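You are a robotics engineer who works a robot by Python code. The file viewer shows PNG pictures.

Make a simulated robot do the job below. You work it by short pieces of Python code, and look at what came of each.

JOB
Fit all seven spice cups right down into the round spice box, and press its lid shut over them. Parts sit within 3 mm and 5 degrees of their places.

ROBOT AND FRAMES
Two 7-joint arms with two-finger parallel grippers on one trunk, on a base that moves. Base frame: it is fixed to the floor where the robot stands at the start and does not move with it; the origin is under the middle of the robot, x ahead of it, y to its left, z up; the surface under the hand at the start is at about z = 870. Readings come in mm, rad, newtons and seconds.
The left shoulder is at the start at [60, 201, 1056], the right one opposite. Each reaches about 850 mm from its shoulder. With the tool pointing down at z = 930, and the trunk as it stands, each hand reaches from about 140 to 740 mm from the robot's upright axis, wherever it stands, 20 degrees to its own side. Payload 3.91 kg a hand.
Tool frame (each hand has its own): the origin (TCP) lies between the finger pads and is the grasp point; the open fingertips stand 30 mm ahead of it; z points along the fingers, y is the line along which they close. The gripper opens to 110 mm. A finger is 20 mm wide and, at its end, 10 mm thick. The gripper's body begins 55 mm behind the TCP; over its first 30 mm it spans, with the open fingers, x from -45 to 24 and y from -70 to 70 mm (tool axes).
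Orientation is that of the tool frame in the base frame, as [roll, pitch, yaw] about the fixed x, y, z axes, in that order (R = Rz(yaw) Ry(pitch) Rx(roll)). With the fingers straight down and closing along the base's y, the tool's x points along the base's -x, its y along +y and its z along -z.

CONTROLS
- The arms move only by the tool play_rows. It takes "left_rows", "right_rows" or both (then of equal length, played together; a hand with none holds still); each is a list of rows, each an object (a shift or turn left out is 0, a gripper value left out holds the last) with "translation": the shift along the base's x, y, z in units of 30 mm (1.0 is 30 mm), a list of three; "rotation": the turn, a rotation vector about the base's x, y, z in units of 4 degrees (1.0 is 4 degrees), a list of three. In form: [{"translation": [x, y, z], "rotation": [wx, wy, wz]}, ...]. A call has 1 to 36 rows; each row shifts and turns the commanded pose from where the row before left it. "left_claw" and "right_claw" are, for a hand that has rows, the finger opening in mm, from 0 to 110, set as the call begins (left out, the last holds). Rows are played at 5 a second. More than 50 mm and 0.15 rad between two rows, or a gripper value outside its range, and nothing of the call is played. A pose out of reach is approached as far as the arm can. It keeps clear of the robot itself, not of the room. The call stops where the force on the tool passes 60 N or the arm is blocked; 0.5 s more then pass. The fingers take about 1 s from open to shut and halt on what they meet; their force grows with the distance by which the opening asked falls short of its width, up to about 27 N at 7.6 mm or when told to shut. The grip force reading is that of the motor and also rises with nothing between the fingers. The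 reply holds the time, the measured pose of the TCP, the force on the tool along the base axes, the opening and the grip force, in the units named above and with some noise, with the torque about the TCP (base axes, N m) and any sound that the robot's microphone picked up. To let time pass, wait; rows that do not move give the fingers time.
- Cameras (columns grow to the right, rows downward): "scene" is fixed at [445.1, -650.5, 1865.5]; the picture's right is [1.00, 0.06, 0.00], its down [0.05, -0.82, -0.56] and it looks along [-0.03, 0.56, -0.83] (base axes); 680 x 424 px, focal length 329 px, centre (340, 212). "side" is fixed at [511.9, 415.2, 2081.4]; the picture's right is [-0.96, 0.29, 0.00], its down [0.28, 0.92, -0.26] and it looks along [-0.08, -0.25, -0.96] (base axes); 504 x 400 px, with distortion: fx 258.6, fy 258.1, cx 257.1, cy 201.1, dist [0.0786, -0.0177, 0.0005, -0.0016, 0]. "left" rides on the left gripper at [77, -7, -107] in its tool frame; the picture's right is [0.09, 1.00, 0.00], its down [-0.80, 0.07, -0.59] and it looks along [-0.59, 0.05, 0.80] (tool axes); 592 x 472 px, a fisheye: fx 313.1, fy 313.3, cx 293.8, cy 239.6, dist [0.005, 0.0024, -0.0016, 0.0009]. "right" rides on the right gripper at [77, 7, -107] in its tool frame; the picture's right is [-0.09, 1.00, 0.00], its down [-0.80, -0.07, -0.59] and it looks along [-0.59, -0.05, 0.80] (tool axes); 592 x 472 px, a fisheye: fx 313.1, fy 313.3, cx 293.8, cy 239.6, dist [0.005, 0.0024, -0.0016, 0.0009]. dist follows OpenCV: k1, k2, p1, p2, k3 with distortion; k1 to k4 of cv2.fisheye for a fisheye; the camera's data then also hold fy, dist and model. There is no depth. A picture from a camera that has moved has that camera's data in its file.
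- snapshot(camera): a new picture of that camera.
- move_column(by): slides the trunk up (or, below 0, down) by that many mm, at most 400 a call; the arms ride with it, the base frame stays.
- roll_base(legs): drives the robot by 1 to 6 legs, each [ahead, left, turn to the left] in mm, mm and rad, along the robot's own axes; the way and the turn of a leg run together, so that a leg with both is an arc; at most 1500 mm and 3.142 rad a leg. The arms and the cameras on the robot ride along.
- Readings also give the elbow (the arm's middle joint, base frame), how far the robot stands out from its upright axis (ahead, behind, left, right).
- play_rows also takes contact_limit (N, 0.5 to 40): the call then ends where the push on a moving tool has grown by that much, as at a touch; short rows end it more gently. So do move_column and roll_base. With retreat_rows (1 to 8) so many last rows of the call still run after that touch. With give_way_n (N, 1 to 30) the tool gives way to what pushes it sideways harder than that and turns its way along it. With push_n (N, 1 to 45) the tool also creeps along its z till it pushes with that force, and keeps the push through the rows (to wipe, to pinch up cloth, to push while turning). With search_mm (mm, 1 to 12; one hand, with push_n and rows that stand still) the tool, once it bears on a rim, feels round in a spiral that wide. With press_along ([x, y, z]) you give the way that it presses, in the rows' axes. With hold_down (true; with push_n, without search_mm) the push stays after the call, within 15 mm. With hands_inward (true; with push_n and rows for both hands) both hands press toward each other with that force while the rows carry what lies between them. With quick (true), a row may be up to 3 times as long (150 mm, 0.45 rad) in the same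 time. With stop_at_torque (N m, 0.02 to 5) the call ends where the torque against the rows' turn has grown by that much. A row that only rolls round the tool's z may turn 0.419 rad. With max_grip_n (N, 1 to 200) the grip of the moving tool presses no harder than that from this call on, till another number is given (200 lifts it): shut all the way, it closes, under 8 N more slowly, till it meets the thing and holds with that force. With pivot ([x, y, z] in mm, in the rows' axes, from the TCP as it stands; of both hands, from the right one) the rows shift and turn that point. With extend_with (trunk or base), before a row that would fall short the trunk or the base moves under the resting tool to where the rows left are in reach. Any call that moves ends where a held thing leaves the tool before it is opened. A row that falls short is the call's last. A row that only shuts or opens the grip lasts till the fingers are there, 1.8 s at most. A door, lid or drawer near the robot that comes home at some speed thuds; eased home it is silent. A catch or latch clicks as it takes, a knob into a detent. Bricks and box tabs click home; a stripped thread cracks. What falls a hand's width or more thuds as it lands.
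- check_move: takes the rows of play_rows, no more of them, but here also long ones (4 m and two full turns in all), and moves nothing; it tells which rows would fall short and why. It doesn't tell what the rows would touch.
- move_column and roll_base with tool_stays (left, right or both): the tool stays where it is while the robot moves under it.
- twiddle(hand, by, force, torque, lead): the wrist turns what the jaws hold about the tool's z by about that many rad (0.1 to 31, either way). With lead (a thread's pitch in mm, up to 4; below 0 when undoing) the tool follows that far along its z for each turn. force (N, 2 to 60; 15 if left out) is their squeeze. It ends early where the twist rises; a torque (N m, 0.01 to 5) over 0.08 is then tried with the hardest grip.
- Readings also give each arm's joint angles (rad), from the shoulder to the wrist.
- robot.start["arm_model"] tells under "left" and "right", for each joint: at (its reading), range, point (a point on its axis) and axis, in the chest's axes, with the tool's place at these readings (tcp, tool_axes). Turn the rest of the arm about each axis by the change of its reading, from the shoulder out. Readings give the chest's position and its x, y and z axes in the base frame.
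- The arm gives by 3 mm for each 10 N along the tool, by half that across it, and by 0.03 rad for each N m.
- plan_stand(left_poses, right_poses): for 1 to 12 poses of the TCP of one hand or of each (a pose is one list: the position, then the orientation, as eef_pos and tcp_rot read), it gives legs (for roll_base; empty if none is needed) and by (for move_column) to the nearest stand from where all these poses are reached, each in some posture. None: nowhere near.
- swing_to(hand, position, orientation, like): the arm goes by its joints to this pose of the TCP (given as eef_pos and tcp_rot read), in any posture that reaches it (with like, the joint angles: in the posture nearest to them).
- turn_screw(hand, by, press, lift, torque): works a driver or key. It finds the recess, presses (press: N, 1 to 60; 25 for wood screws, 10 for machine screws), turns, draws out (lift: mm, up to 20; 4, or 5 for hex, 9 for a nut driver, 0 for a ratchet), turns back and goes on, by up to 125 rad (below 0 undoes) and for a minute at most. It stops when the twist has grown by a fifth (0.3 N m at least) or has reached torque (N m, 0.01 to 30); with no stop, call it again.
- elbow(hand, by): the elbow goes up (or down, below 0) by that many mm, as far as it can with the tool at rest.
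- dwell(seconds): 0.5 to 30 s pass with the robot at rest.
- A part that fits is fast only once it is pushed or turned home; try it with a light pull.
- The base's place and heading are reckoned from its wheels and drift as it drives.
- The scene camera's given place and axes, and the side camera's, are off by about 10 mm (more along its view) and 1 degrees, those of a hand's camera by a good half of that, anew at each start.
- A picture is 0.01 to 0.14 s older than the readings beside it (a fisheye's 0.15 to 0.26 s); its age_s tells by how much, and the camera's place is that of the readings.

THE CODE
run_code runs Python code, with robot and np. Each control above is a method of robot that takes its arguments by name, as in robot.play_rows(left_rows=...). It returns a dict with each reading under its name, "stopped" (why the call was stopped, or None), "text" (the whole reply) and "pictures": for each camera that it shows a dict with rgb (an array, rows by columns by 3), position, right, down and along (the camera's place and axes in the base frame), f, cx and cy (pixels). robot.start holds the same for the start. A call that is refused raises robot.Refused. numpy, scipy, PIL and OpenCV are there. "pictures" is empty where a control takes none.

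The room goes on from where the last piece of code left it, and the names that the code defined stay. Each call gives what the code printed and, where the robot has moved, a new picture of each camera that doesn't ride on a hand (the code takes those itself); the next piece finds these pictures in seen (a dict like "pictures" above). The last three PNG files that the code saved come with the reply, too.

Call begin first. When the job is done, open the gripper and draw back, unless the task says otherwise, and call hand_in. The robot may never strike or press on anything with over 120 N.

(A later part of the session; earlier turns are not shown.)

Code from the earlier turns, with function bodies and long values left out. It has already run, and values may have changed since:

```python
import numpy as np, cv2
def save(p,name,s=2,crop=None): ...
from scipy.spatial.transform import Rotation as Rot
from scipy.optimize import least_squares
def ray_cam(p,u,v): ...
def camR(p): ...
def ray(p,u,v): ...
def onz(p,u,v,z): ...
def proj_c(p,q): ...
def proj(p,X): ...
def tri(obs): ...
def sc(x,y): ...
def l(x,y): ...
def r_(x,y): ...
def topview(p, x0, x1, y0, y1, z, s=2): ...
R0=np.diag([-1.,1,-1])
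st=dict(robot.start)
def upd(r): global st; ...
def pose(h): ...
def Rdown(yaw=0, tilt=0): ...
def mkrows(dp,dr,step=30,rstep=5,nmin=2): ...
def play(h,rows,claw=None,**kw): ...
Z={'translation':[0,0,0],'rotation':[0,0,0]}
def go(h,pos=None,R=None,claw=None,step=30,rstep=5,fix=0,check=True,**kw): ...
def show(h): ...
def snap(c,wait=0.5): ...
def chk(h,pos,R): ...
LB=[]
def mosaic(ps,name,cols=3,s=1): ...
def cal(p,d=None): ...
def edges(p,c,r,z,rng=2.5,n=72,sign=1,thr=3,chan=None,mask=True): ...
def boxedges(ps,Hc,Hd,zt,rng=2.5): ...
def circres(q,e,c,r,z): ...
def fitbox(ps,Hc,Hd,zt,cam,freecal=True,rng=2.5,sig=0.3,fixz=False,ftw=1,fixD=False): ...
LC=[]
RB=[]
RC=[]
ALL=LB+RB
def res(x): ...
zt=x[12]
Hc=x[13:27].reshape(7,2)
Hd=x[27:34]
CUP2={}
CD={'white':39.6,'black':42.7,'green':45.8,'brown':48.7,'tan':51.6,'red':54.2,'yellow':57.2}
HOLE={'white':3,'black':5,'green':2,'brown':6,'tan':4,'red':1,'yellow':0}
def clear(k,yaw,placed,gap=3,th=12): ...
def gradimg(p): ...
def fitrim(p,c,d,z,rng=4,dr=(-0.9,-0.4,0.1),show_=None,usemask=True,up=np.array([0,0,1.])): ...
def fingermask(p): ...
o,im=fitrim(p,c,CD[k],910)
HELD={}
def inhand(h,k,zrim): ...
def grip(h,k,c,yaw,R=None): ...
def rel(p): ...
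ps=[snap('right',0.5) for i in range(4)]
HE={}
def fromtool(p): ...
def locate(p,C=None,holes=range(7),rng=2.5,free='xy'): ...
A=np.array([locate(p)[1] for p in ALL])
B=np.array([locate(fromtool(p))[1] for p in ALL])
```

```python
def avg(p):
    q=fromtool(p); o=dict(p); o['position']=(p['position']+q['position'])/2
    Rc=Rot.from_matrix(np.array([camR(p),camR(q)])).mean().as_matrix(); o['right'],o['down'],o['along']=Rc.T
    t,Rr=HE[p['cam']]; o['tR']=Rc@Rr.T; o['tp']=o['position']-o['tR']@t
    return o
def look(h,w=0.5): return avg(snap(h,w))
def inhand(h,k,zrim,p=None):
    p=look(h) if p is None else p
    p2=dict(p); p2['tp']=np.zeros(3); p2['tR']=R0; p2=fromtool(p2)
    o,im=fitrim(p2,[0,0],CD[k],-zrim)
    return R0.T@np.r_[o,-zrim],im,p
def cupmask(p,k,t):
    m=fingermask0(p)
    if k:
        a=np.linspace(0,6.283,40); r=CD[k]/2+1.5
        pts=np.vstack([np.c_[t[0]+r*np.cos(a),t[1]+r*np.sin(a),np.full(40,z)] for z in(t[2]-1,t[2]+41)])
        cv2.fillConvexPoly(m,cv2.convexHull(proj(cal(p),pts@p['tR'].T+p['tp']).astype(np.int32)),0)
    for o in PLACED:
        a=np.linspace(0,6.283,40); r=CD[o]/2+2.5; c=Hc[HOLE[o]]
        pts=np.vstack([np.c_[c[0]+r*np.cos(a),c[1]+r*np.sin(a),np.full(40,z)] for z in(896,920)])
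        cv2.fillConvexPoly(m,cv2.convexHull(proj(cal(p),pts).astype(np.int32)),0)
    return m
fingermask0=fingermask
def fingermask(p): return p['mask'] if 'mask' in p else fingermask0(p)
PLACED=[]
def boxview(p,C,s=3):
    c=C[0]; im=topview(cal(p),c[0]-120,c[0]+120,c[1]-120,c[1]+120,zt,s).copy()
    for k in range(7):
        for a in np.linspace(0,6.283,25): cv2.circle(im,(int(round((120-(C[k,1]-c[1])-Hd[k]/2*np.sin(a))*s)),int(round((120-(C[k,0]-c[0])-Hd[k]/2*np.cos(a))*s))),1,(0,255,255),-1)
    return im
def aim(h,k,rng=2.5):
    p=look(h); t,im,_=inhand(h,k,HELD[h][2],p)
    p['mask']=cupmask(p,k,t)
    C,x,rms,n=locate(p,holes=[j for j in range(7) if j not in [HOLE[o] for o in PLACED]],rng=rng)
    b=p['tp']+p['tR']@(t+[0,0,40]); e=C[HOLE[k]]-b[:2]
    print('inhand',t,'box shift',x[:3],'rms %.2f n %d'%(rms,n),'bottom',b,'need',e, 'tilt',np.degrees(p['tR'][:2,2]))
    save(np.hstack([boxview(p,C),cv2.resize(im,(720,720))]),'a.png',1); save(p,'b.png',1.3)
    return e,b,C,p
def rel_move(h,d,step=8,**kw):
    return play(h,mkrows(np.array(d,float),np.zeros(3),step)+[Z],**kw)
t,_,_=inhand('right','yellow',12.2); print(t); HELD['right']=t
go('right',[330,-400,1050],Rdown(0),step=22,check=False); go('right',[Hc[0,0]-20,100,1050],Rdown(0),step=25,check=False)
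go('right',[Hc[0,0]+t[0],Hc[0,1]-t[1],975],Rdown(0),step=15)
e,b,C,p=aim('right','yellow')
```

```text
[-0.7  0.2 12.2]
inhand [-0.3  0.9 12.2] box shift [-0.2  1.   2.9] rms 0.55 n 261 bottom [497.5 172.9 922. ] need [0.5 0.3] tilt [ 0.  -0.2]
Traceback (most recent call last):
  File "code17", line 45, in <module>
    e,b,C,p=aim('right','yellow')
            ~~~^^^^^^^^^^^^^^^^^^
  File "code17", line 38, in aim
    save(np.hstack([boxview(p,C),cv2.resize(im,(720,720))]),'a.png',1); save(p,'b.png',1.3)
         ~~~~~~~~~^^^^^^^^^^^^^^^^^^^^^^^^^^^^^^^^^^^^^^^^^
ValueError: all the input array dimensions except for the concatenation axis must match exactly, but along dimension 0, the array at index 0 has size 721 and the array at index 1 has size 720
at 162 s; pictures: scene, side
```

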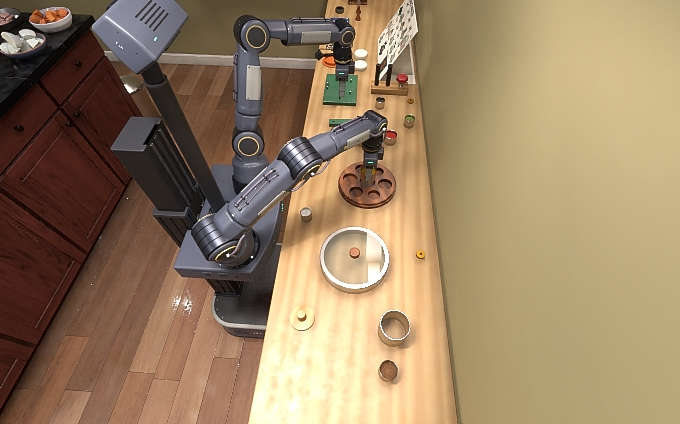

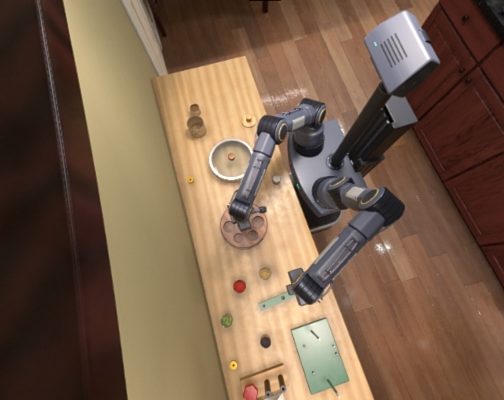

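```python
boxview0=boxview
def boxview(p,C,s=3): return boxview0(p,C,s)[:720,:720]
rel_move('right',[0.5,0.3,-21])
e,b,C,p=aim('right','yellow'); show('right')
```

```text
inhand [ 0.9 -0.1 12.2] box shift [-1.   0.3  0.9] rms 0.75 n 243 bottom [495.3 172.4 901.8] need [1.9 0.1] tilt [-0.  -0.2]
right pos [495.4 172.  953.7] rot(deg) [-0.2 -0.1 -0.1] F [-0.5, 0.4, -0.4] T [0.02, 0.0, 0.0] w 57.5 g 16.0 t 164.2
at 164 s; pictures: scene, side, a.png, b.png
```

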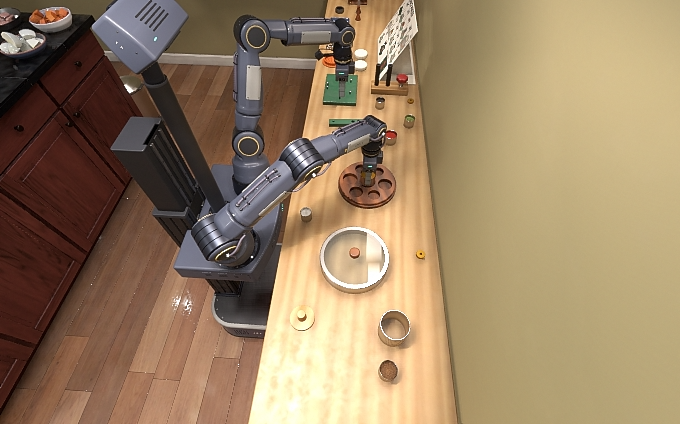

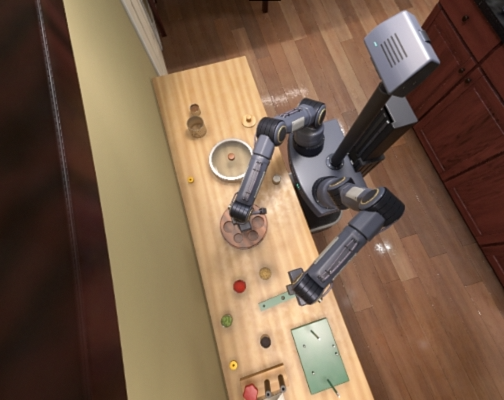

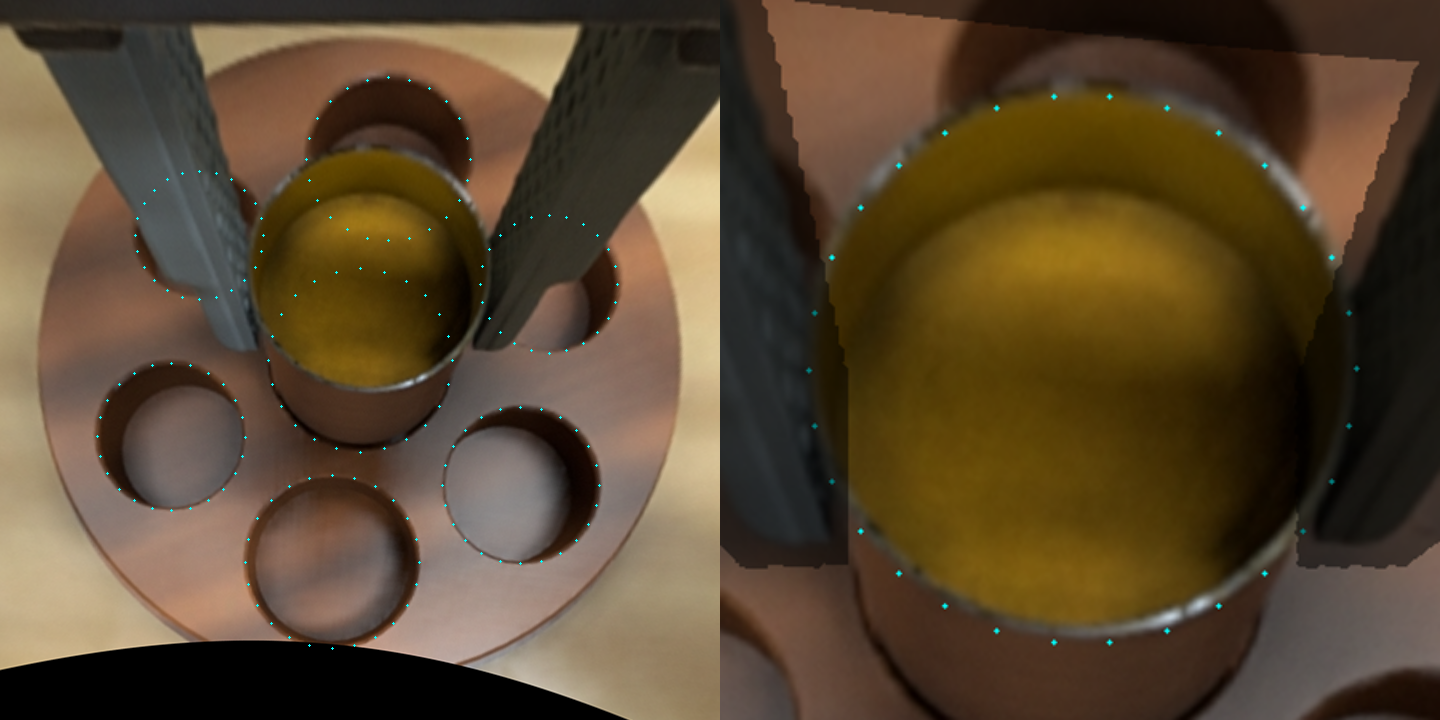

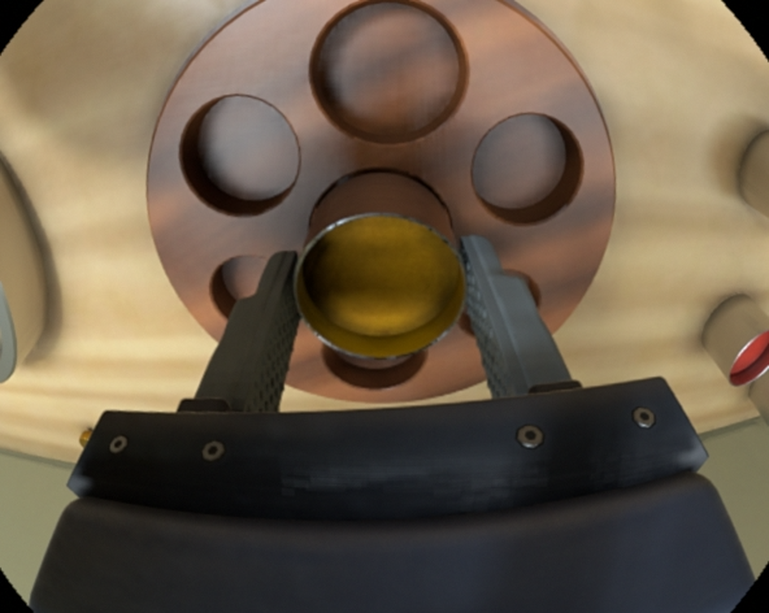

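```python
def aim(h,k,rng=2.5):
    p=look(h); t=HELD[h]
    p['mask']=cupmask(p,k,t)
    C,x,rms,n=locate(p,holes=[j for j in range(7) if j not in [HOLE[o] for o in PLACED]],rng=rng)
    b=p['tp']+p['tR']@(t+[0,0,40]); e=C[HOLE[k]]-b[:2]
    print('box shift',x[:3],'rms %.2f n %d'%(rms,n),'bottom',b,'need',e, 'tilt',np.degrees(p['tR'][:2,2]))
    im=cv2.resize(np.asarray(p['rgb']).astype(np.uint8),None,fx=3,fy=3,interpolation=cv2.INTER_CUBIC)
    a=np.linspace(0,6.283,25); r=CD[k]/2
    for u,v in proj(cal(p),np.c_[t[0]+r*np.cos(a),t[1]+r*np.sin(a),np.full(25,t[2])]@p['tR'].T+p['tp']): cv2.circle(im,(int(u*3+1.5),int(v*3+1.5)),1,(0,255,255),-1)
    save(np.hstack([boxview(p,C),im[200:920,520:1240]]),'a.png',1)
    return e,b,C,p
def lower(h,d=28,lim=5,s=1.5):
    r=play(h,[{'translation':[0,0,-s/30]}]*int(np.ceil(d/s)),contact_limit=lim); upd(robot.dwell(seconds=0.6)); show(h)
    print('cup bottom z',pose(h)[0][2]-HELD[h][2]-40); return r
rel_move('right',[0.4,0.1,0]); r=lower('right'); p=look('right'); save(p,'b.png',1.3)
```

```text
STOPPED: stopped in row 18 (right hand): the force on the tool changed by as much as was asked; the commanded pose now lies on the row's line, as far along as the tool got
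right pos [498.3 172.  933.4] rot(deg) [-0.1 -0.1 -0.1] F [-0.4, -0.4, -1.2] T [-0.01, 0.01, 0.01] w 57.5 g 16.1 t 169.6
cup bottom z 881.1999999999999
at 170 s; pictures: scene, side, b.png
```

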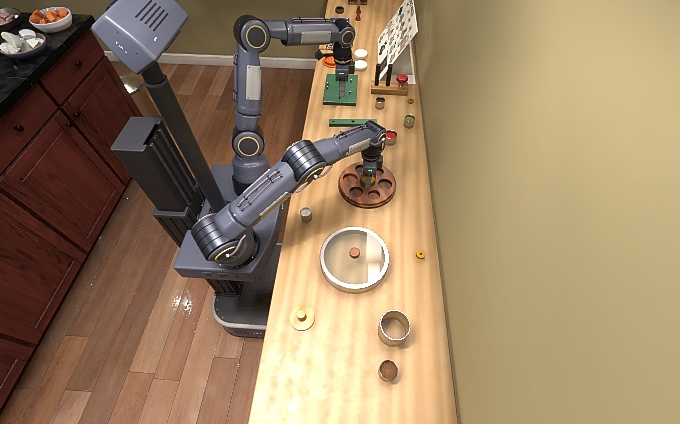

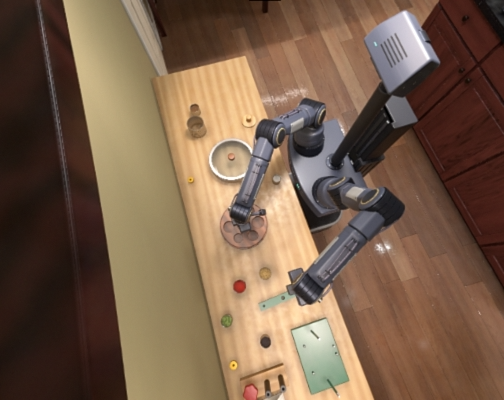

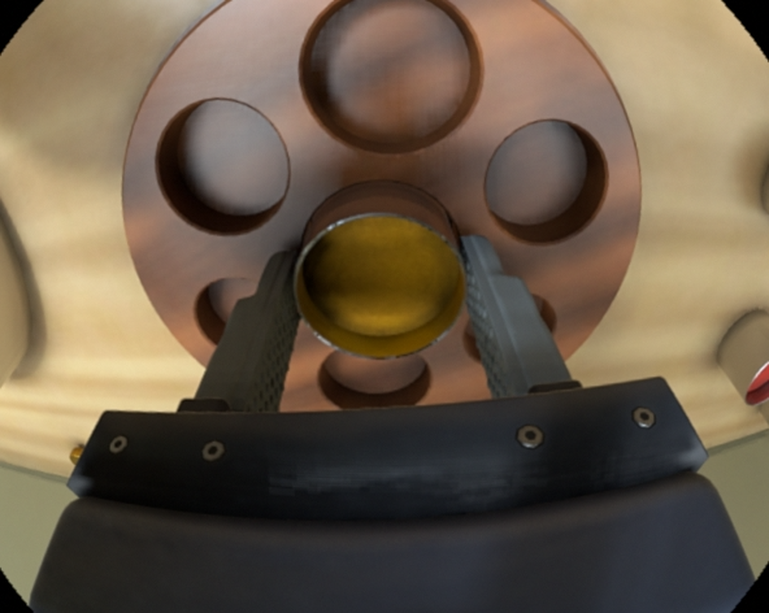

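```python
for i in range(3):
    play('right',[{'translation':[0,0,-1/30]},Z,Z,Z]); show('right')
r=play('right',[Z]*8,push_n=8); print(r['text'])
```

```text
right pos [497.8 171.9 933.4] rot(deg) [-0.1 -0.1 -0.1] F [1.1, 0.3, 2.1] T [0.08, -0.01, -0.03] w 57.5 g 15.3 t 170.9
right pos [496.8 172.9 932.8] rot(deg) [-0.  -0.1  0. ] F [1.1, -0.5, 4.9] T [0.08, 0.05, -0.02] w 57.5 g 16.0 t 171.8
right pos [496.9 173.1 932.8] rot(deg) [-0.1  0.1  0. ] F [-0.2, -2.9, 7.1] T [0.04, 0.07, 0.0] w 57.5 g 16.1 t 172.7
t: 174.5
left_eef_pos: [380.5, 483.8, 1097.6]
left_tcp_rot: [-3.141, 0.002, -3.138]
left_contact_force: [-0.2, -0.2, -0.6]
left_mean force: [0.02, 0.13, 0.04]
left_torque: [0.04, 0.01, -0.04]
left_width: 39.7
left_gripper_force: 0.0
left_joint angles: [0.291, 0.161, -0.257, 1.429, -0.262, 1.374, -0.51]
left_elbow: [114.1, 332.0, 1364.3]
right_eef_pos: [496.8, 173.3, 932.8]
right_tcp_rot: [-3.141, 0.001, 3.142]
right_contact_force: [-0.6, -1.7, 6.7]
right_mean force: [-0.12, -1.74, 6.78]
right_torque: [0.05, -0.04, -0.01]
right_width: 57.5
right_gripper_force: 16.6
right_joint angles: [-0.665, 1.208, 0.11, 0.942, -0.386, 1.255, 0.885]
right_elbow: [310.8, -59.2, 1233.6]
right joints allow a turn about the tool's z of: [2.443, -4.189]
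trunk travel left (down, up): [-500.0, 90.0]
robot x, y, heading: [-3.9, 2.2, 0.005]
stands out: [550.0, 287.0, 539.0, 297.0]
chest position: [2.3, 1.4, 1054.5]
chest axes: [[1.0, 0.0, -0.0015], [0.0, 1.0, -0.0013], [0.0015, 0.0013, 1.0]]
at 175 s; pictures: scene, side
```

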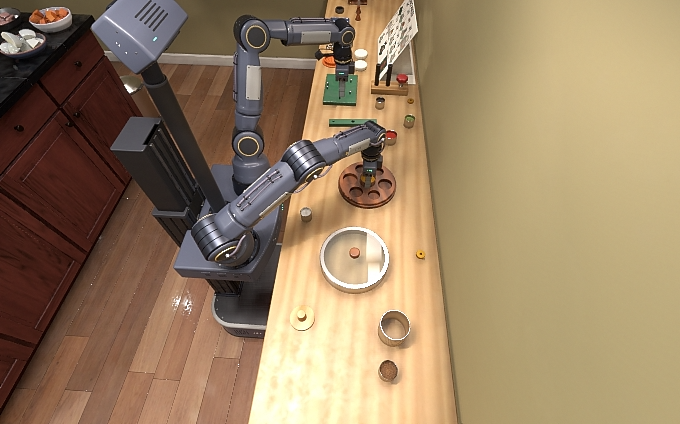

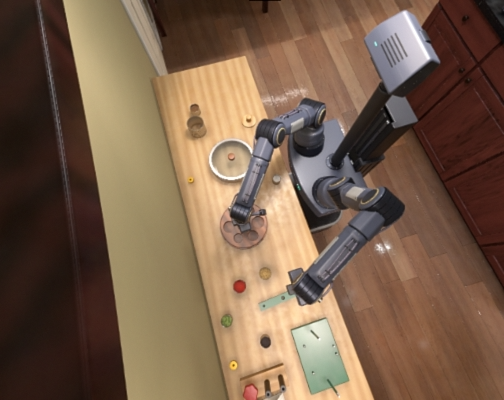

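```python
def release(h,k,gap=7,up=1010):
    w=st[h+'_width']
    play(h,[Z]*6,claw=w+gap); show(h)
    play(h,mkrows(np.array([0,0,26.]),np.zeros(3),6)); 
    pp=pose(h)[0]; go(h,[pp[0],pp[1],up],None,step=20,check=False)
    PLACED.append(k); p=look(h); return p
rel_move('right',[0,0,1.5]); p=release('right','yellow'); save(p,'a.png',1.3)
o,im=fitrim(p,Hc[0],CD['yellow'],920); print('rim centre',o,locate(dict(p,mask=cupmask(p,None,None)),holes=range(1,7))[:2])
k='brown'; c=CUP2[k]
go('right',[450,100,1060],Rdown(0),check=False); go('right',[520,-480,1060],Rdown(0),claw=80,check=False)
for y in (0,-30,-60,-90): print(y,chk('right',[c[0],c[1],923],Rdown(y))[:200])
go('right',[c[0],c[1],1030],Rdown(-60),check=False); go('right',[c[0],c[1],985],Rdown(-60),step=15); p=look('right'); show('right')
o,im=fitrim(p,c,CD[k],910); print(o); save(im,'b.png',1); save(p,'c.png',1.3)
```

```text
right pos [496.9 173.3 933.1] rot(deg) [-0.1  0.2  0.1] F [0.1, 0.3, -0.2] T [0.03, 0.0, 0.0] w 64.4 g 0.0 t 177.2
rim centre [497.5 172. ] (array([[498.2, 172.6],
       [431. , 181.9],
       [472.7, 235.6],
       [539.9, 226.2],
       [565.3, 163.3],
       [523.6, 109.7],
       [456.6, 119.1]]), array([ 0. ,  0.4,  0.9, -0. ]))
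0 every row is in reach
-30 every row is in reach
-60 every row is in reach
-90 every row is in reach
right pos [ 566.8 -490.8  984.5] rot(deg) [  0.2  -0.2 -60. ] F [0.2, 0.1, 0.3] T [0.0, -0.02, 0.0] w 80.5 g 0.0 t 193.8
[ 566.2 -491.1]
at 194 s; pictures: scene, side, a.png, b.png, c.png
```

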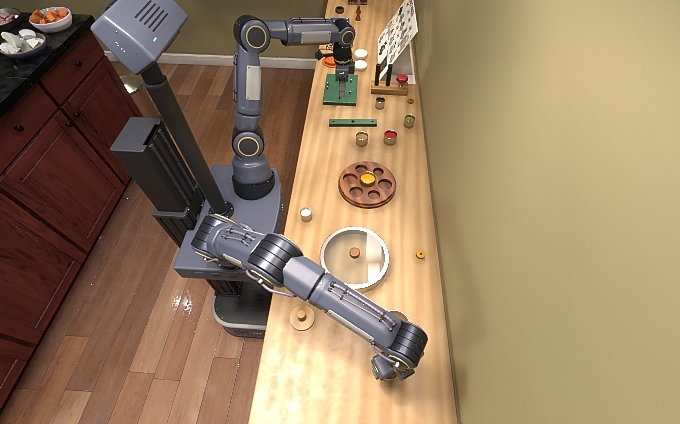

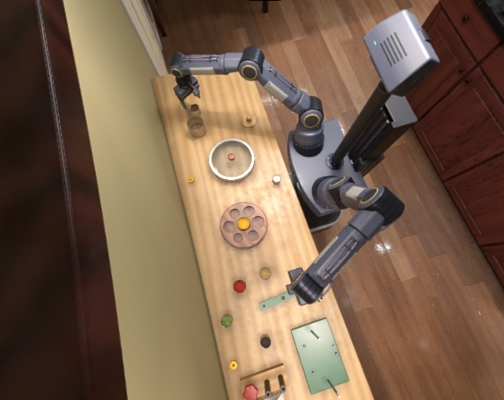

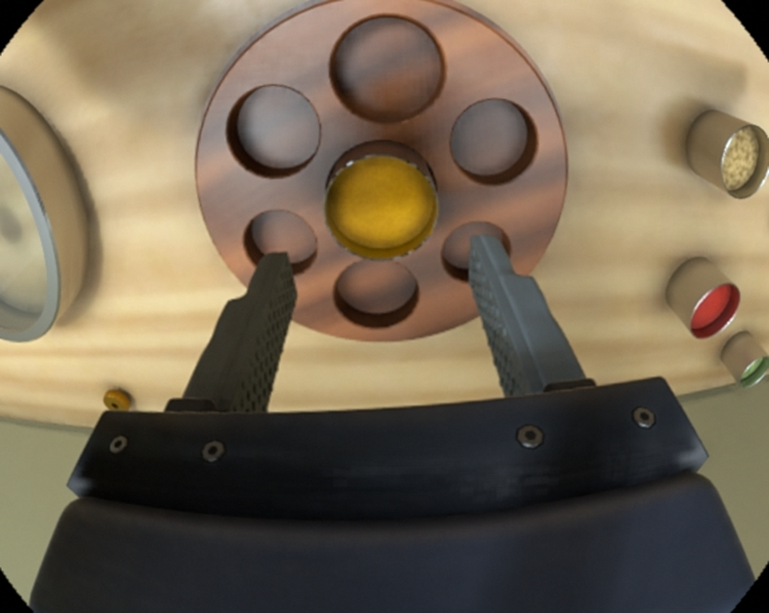

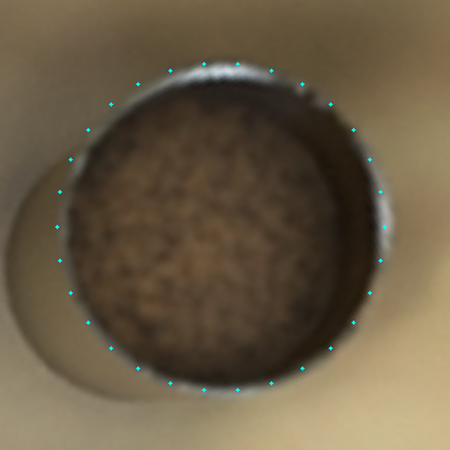

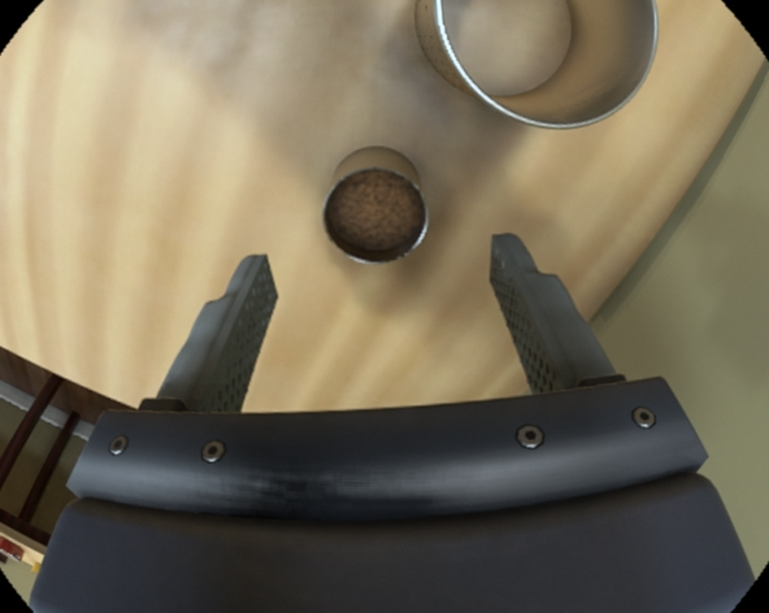

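```python
def grip(h,k,c,p,zup=1010):
    d=np.r_[c,945]-p['tp']; rel_move(h,d,12)
    p=look(h); o,_=fitrim(p,c,CD[k],910); d=np.r_[o,923]-p['tp']; print('corr',d)
    assert np.linalg.norm(d[:2])<6
    r=rel_move(h,d,6,contact_limit=6); assert not r['stopped']
    p0=look(h); o,im0=fitrim(p0,o,CD[k],910); print('cup before',o,'tcp',p0['tp'])
    play(h,[Z]*8,claw=0,max_grip_n=18); show(h)
    p1=look(h); zr=(p1['tp'][2]+p0['tp'][2])/2-910
    t1,im1,p1=inhand(h,k,zr,p1)
    rel_move(h,[0,0,15],6); rel_move(h,[0,0,zup-938],15)
    t2,im2,p2=inhand(h,k,zr); show(h); print('in hand',t1,t2)
    HELD[h]=t2
    mosaic([im0,im1,im2],'a.png'); save(p2,'b.png',1.3)
grip('right','brown',o,p,1040)
```

```text
corr [ -0.6   2.1 -21.9]
cup before [ 565.7 -491.1] tcp [ 566.2 -491.3  922.7]
right pos [ 565.8 -491.1  922.7] rot(deg) [ -0.    0.1 -60. ] F [-0.2, 0.3, 0.2] T [0.02, -0.02, 0.01] w 47.9 g 15.7 t 200.5
right pos [ 566.1 -490.7 1039.3] rot(deg) [ -0.    0.1 -60. ] F [0.5, 0.0, -0.7] T [0.01, -0.01, 0.02] w 47.9 g 15.5 t 205.0
in hand [ 0.6  0.2 13.1] [ 0.6  0.1 13.1]
at 205 s; pictures: scene, side, a.png, b.png
```

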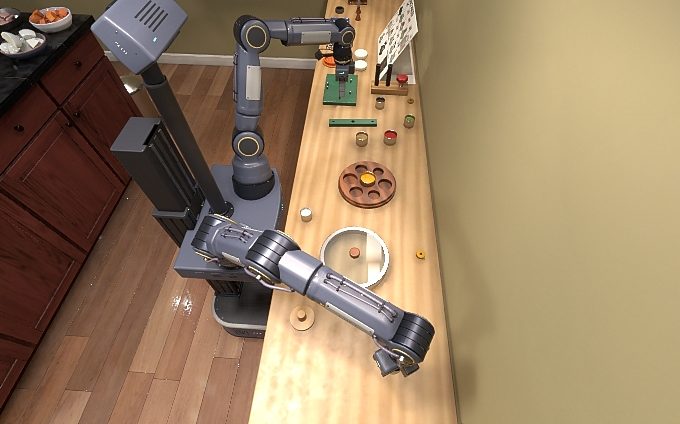

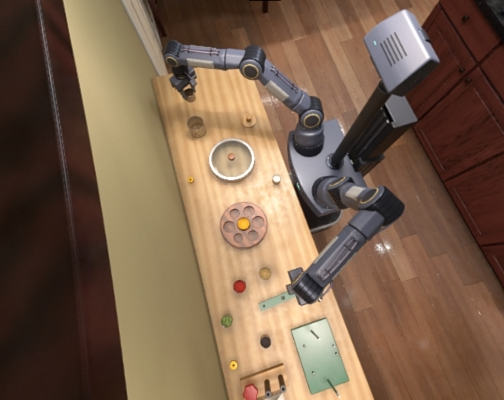

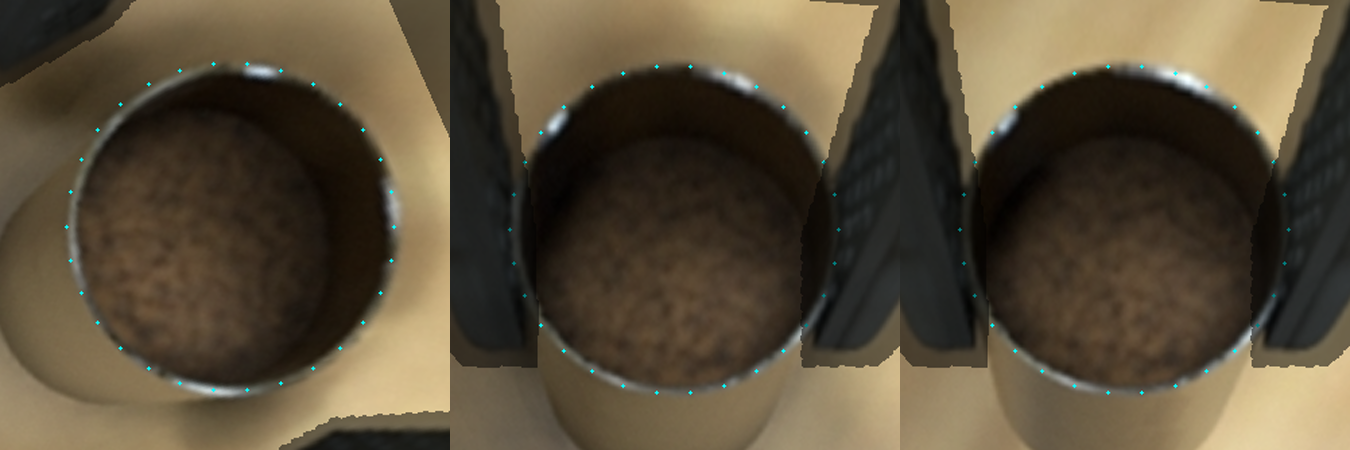

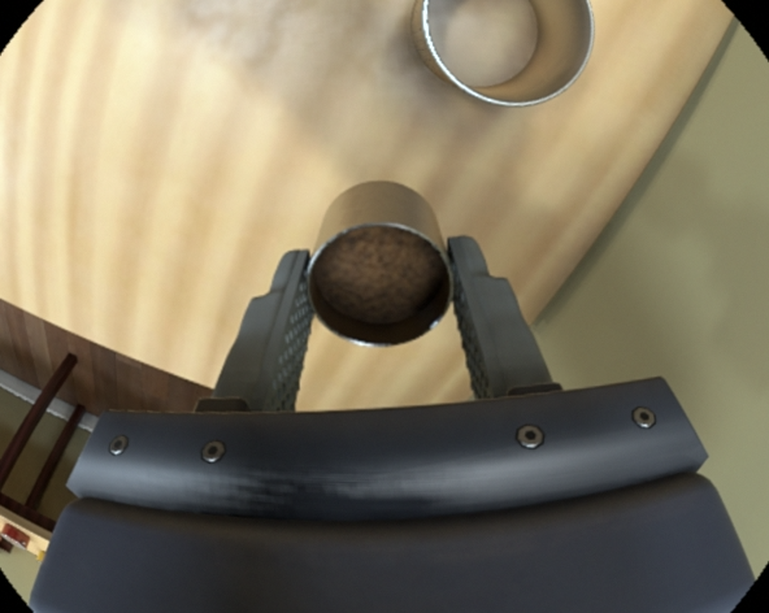

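```python
def over(h,k,yaw,z=985,R=None):
    R=Rdown(yaw) if R is None else R; t=HELD[h]; tgt=np.r_[Hc[HOLE[k]],0]-R@np.r_[t[:2],0]
    go(h,[tgt[0],tgt[1],1030],R,step=22,rstep=4,check=False); go(h,[tgt[0],tgt[1],z],R,step=12,check=False)
    e,b,C,p=aim(h,k)
    assert np.linalg.norm(e)<6
    rel_move(h,[e[0],e[1],926-b[2]])
    r=rel_move(h,[0,0,-24],6,contact_limit=5); assert not r['stopped']
    return aim(h,k)
go('right',[450,-300,1050],Rdown(-20),step=22,rstep=4,check=False)
e,b,C,p=over('right','brown',30)
```

```text
box shift [-0.2  0.4  2.4] rms 0.40 n 131 bottom [457.  120.4 932.5] need [-0.7 -1.3] tilt [ 0.2 -0.1]
box shift [ 0.3 -0.1  0.7] rms 0.54 n 117 bottom [457.9 117.9 902.8] need [-1.1  0.7] tilt [ 0.  -0.1]
at 220 s; pictures: scene, side, a.png
```

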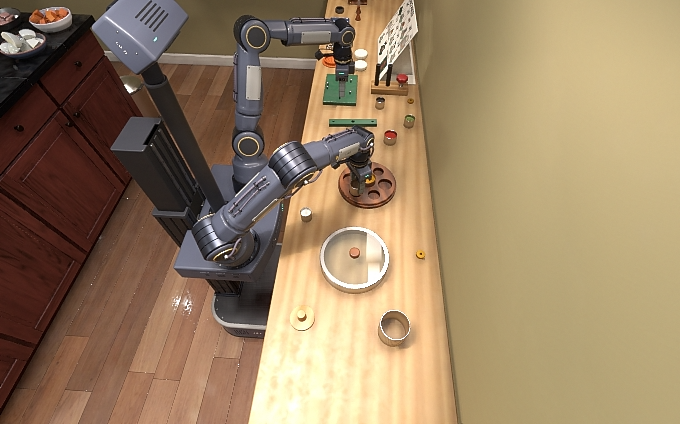

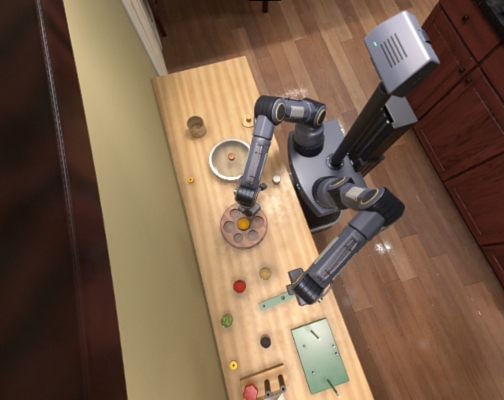

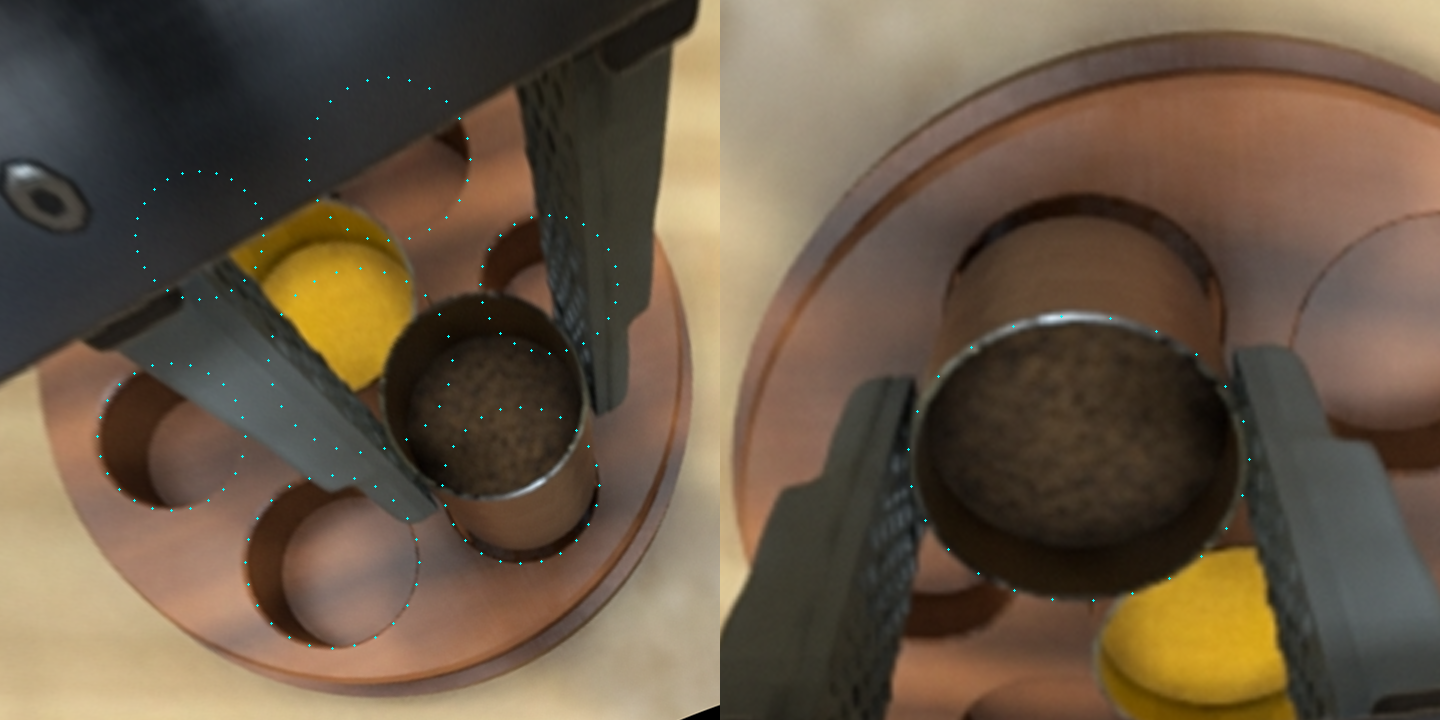

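```python
def seat(h,k,e,gap=7):
    rel_move(h,[e[0],e[1],0]); lower(h)
    zb=pose(h)[0][2]-HELD[h][2]-40
    if zb>883.5:
        print('NOT DOWN'); save(look(h),'b.png',1.3); return False
    play(h,[Z]*8,push_n=6); show(h); print('pressed bottom z',pose(h)[0][2]-HELD[h][2]-40)
    rel_move(h,[0,0,1.2]); p=release(h,k,gap); save(p,'b.png',1.5); return True
seat('right','brown',e)
```

```text
STOPPED: stopped in row 18 (right hand): the force on the tool changed by as much as was asked; the commanded pose now lies on the row's line, as far along as the tool got
right pos [457.3 119.5 932.4] rot(deg) [-0.2  0.1 30.3] F [-0.2, 0.6, -0.9] T [0.01, -0.01, -0.01] w 47.9 g 15.8 t 225.2
cup bottom z 879.2534741568121
right pos [457.4 119.4 932.3] rot(deg) [-0.1 -0.1 30.3] F [-0.9, -1.0, 5.8] T [0.08, 0.06, 0.01] w 47.9 g 15.5 t 226.9
pressed bottom z 879.1534741568121
right pos [457.  117.6 933. ] rot(deg) [-0.1  0.1 30.3] F [-0.6, 0.8, 0.5] T [-0.01, -0.02, 0.02] w 54.9 g 0.1 t 229.8
at 233 s; pictures: scene, side, b.png
```

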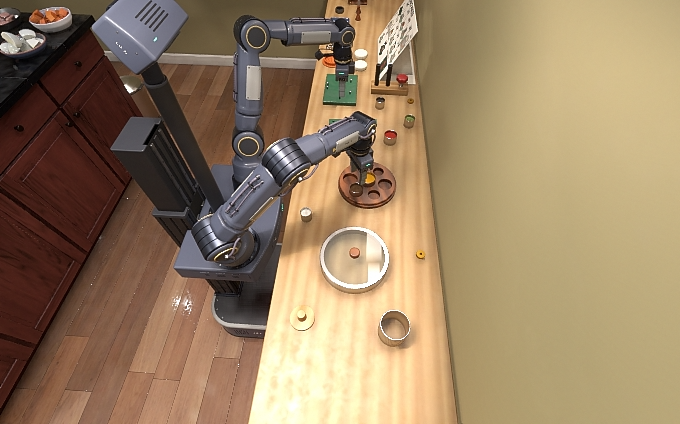

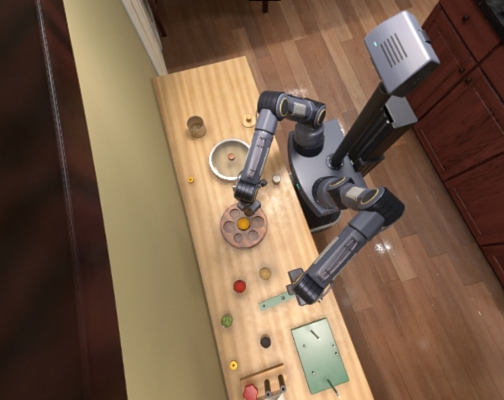

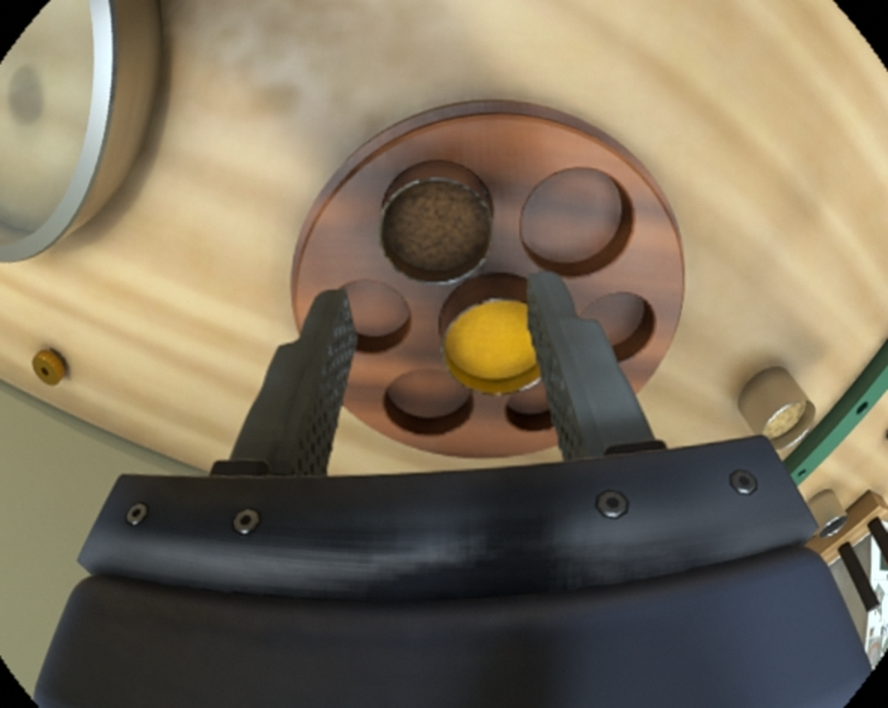

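```python
go('right',[430,60,1060],Rdown(20),check=False); go('right',[380,-260,1100],Rdown(0),check=False)
def pick(h,k,yaw,R=None,zup=1020):
    c=CUP2[k]; R=Rdown(yaw) if R is None else R
    t=chk(h,[c[0],c[1],923],R); assert 'every row' in t,t
    go(h,[c[0],c[1],1040],R,claw=CD[k]+28,check=False); go(h,[c[0],c[1],985],R,step=15,check=False); p=look(h); show(h)
    o,im=fitrim(p,c,CD[k],910); print('cup at',o)
    grip(h,k,o,p,zup)
pick('left','red',0)
```

```text
left pos [591.2 427.5 987.9] rot(deg) [ 0.  -0.3 -0.2] F [0.5, 0.0, 0.7] T [-0.01, 0.01, -0.03] w 82.6 g 0.0 t 243.2
cup at [591.4 428.4]
corr [  0.1  -0.5 -21.9]
cup before [593. 428.] tcp [592.6 427.3 920.9]
left pos [593.3 427.4 921. ] rot(deg) [-0.   0.  -0.1] F [-0.9, 0.0, 0.3] T [0.0, -0.03, -0.01] w 54.3 g 16.1 t 250.3
left pos [ 594.2  428.1 1019.3] rot(deg) [-0.   0.  -0.1] F [-0.8, -0.3, -1.3] T [-0.01, 0.01, -0.02] w 54.3 g 15.2 t 254.4
in hand [ 0.   0.5 10.9] [ 0.1  0.6 10.9]
at 254 s; pictures: scene, side, a.png, b.png
```

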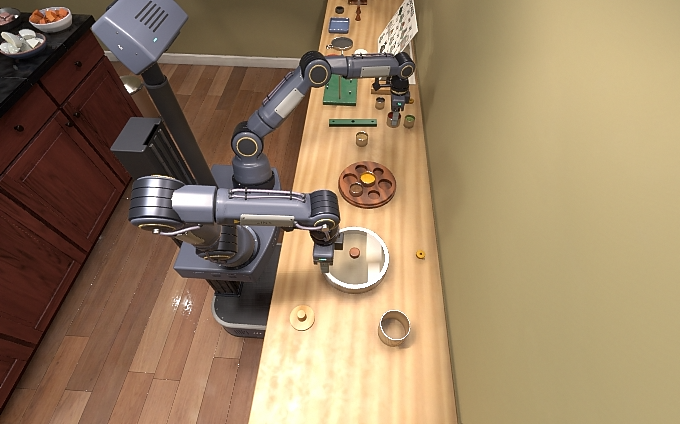

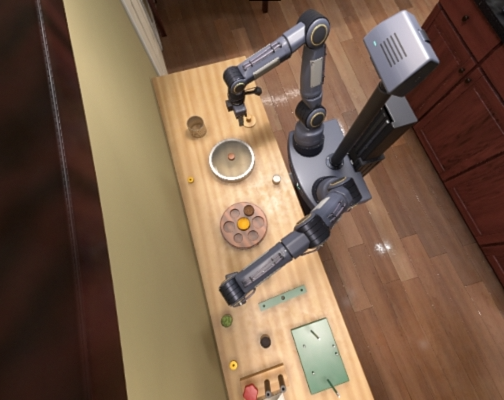

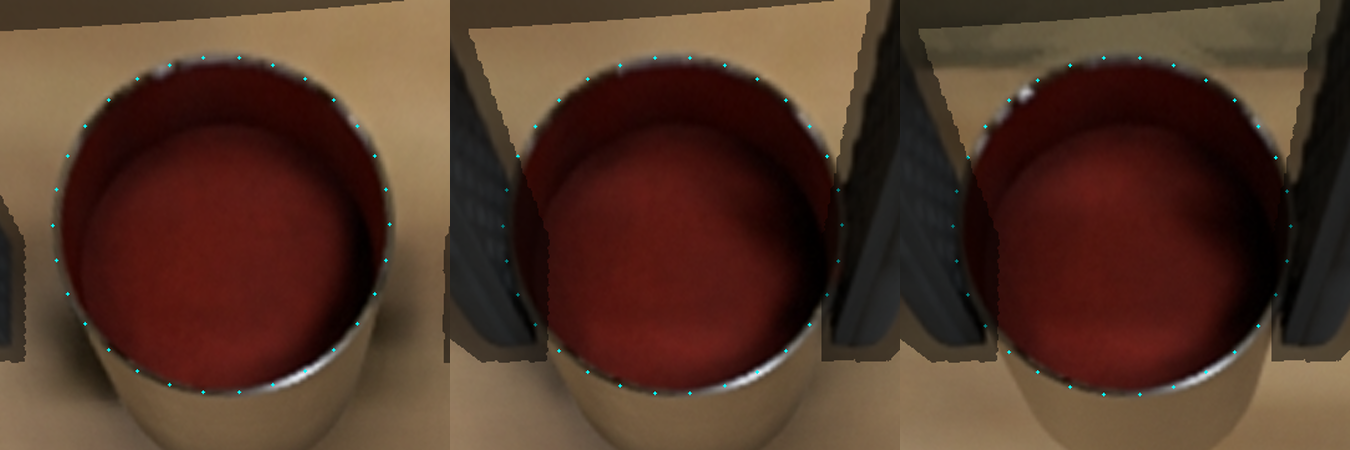

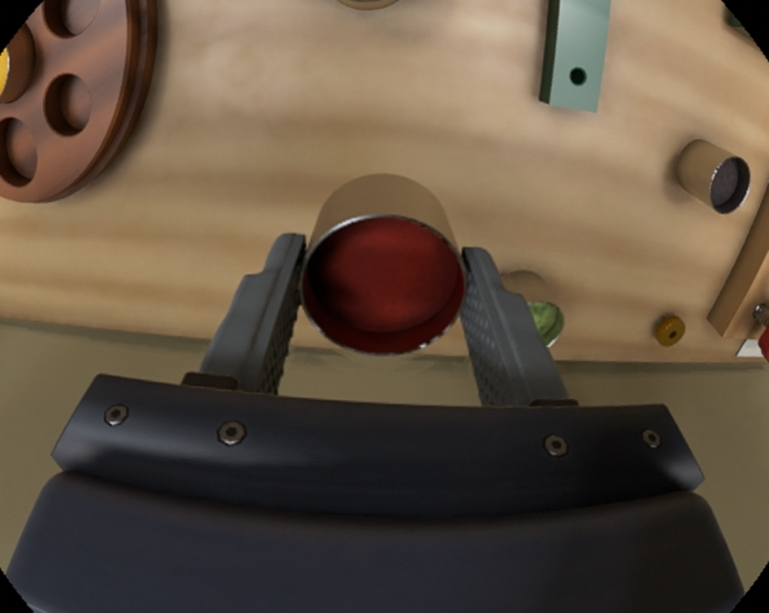

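```python
e,b,C,p=over('left','red',-35)
```

```text
box shift [ 1.  -0.3  1.4] rms 0.49 n 104 bottom [433.  182.7 933.5] need [-1.1 -1.5] tilt [-0.3 -0.1]
box shift [-0.8  0.  -2.1] rms 0.53 n 79 bottom [430.8 181.7 902.2] need [-0.6  0. ] tilt [-0.4 -0.1]
at 263 s; pictures: scene, side, a.png
```

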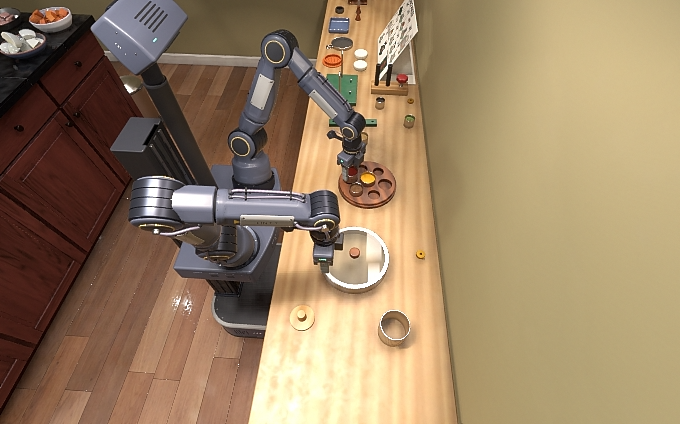

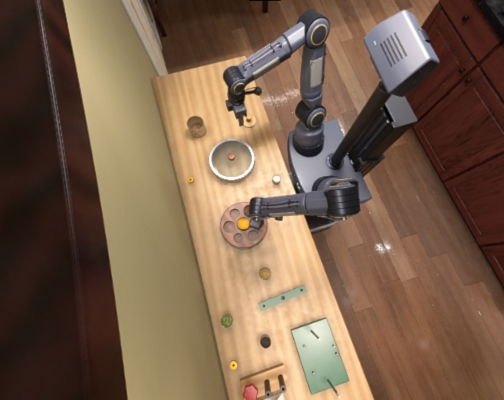

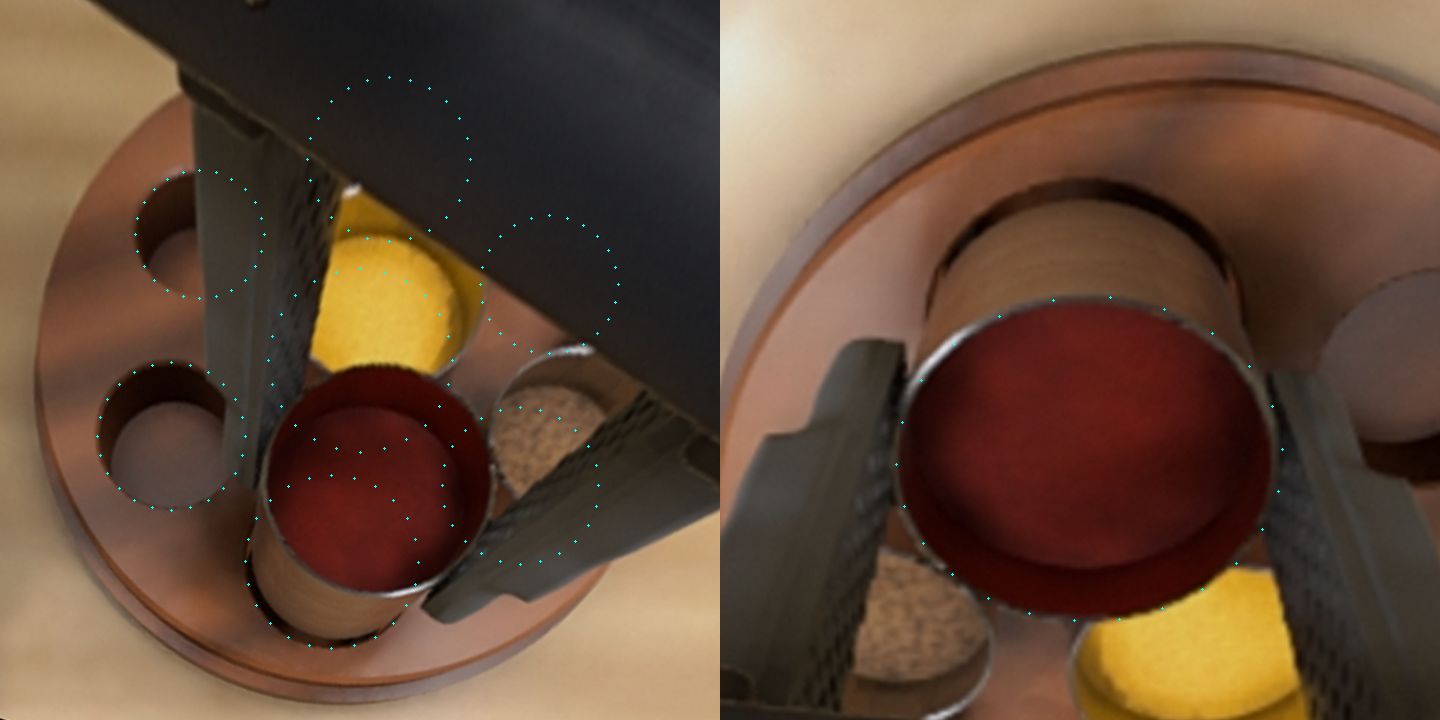

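```python
if seat('left','red',e):
    import shutil; shutil.copy('b.png','c.png')
    pick('left','tan',-10)
```

```text
STOPPED: stopped in row 18 (left hand): the force on the tool changed by as much as was asked; the commanded pose now lies on the row's line, as far along as the tool got
left pos [431.2 180.4 931.7] rot(deg) [ -0.3   0.2 -35. ] F [0.5, 0.5, -0.4] T [0.03, 0.0, 0.01] w 54.3 g 16.0 t 268.5
cup bottom z 880.8190891434923
left pos [431.2 180.4 931.6] rot(deg) [ -0.3   0.2 -35.2] F [-1.4, -0.4, 6.8] T [0.04, -0.03, 0.03] w 54.3 g 15.8 t 270.3
pressed bottom z 880.7190891434923
left pos [431.9 180.  931.1] rot(deg) [ -0.2   0.1 -35. ] F [-0.3, -0.2, 0.1] T [0.0, 0.04, 0.0] w 61.6 g 0.0 t 273.3
left pos [470.9 411.5 983.5] rot(deg) [-0.1 -0.2 -9.5] F [0.3, 0.3, -0.6] T [-0.02, 0.02, 0.0] w 79.3 g 0.2 t 281.4
cup at [471.8 410.5]
corr [  0.1  -0.5 -21.2]
cup before [471.1 410.8] tcp [472.2 411.9 925.1]
left pos [471.3 411.7 924.5] rot(deg) [-0.3 -0.5 -9.7] F [-0.1, -0.3, -0.8] T [-0.01, 0.0, 0.04] w 51.5 g 15.4 t 288.6
left pos [ 472.6  413.  1020. ] rot(deg) [-0.3 -0.5 -9.7] F [-0.4, -0.1, -1.0] T [0.02, -0.01, 0.0] w 51.5 g 16.1 t 293.0
in hand [ 0.8  0.2 14.9] [ 0.8  0.3 14.9]
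at 293 s; pictures: scene, side, c.png, a.png, b.png
```

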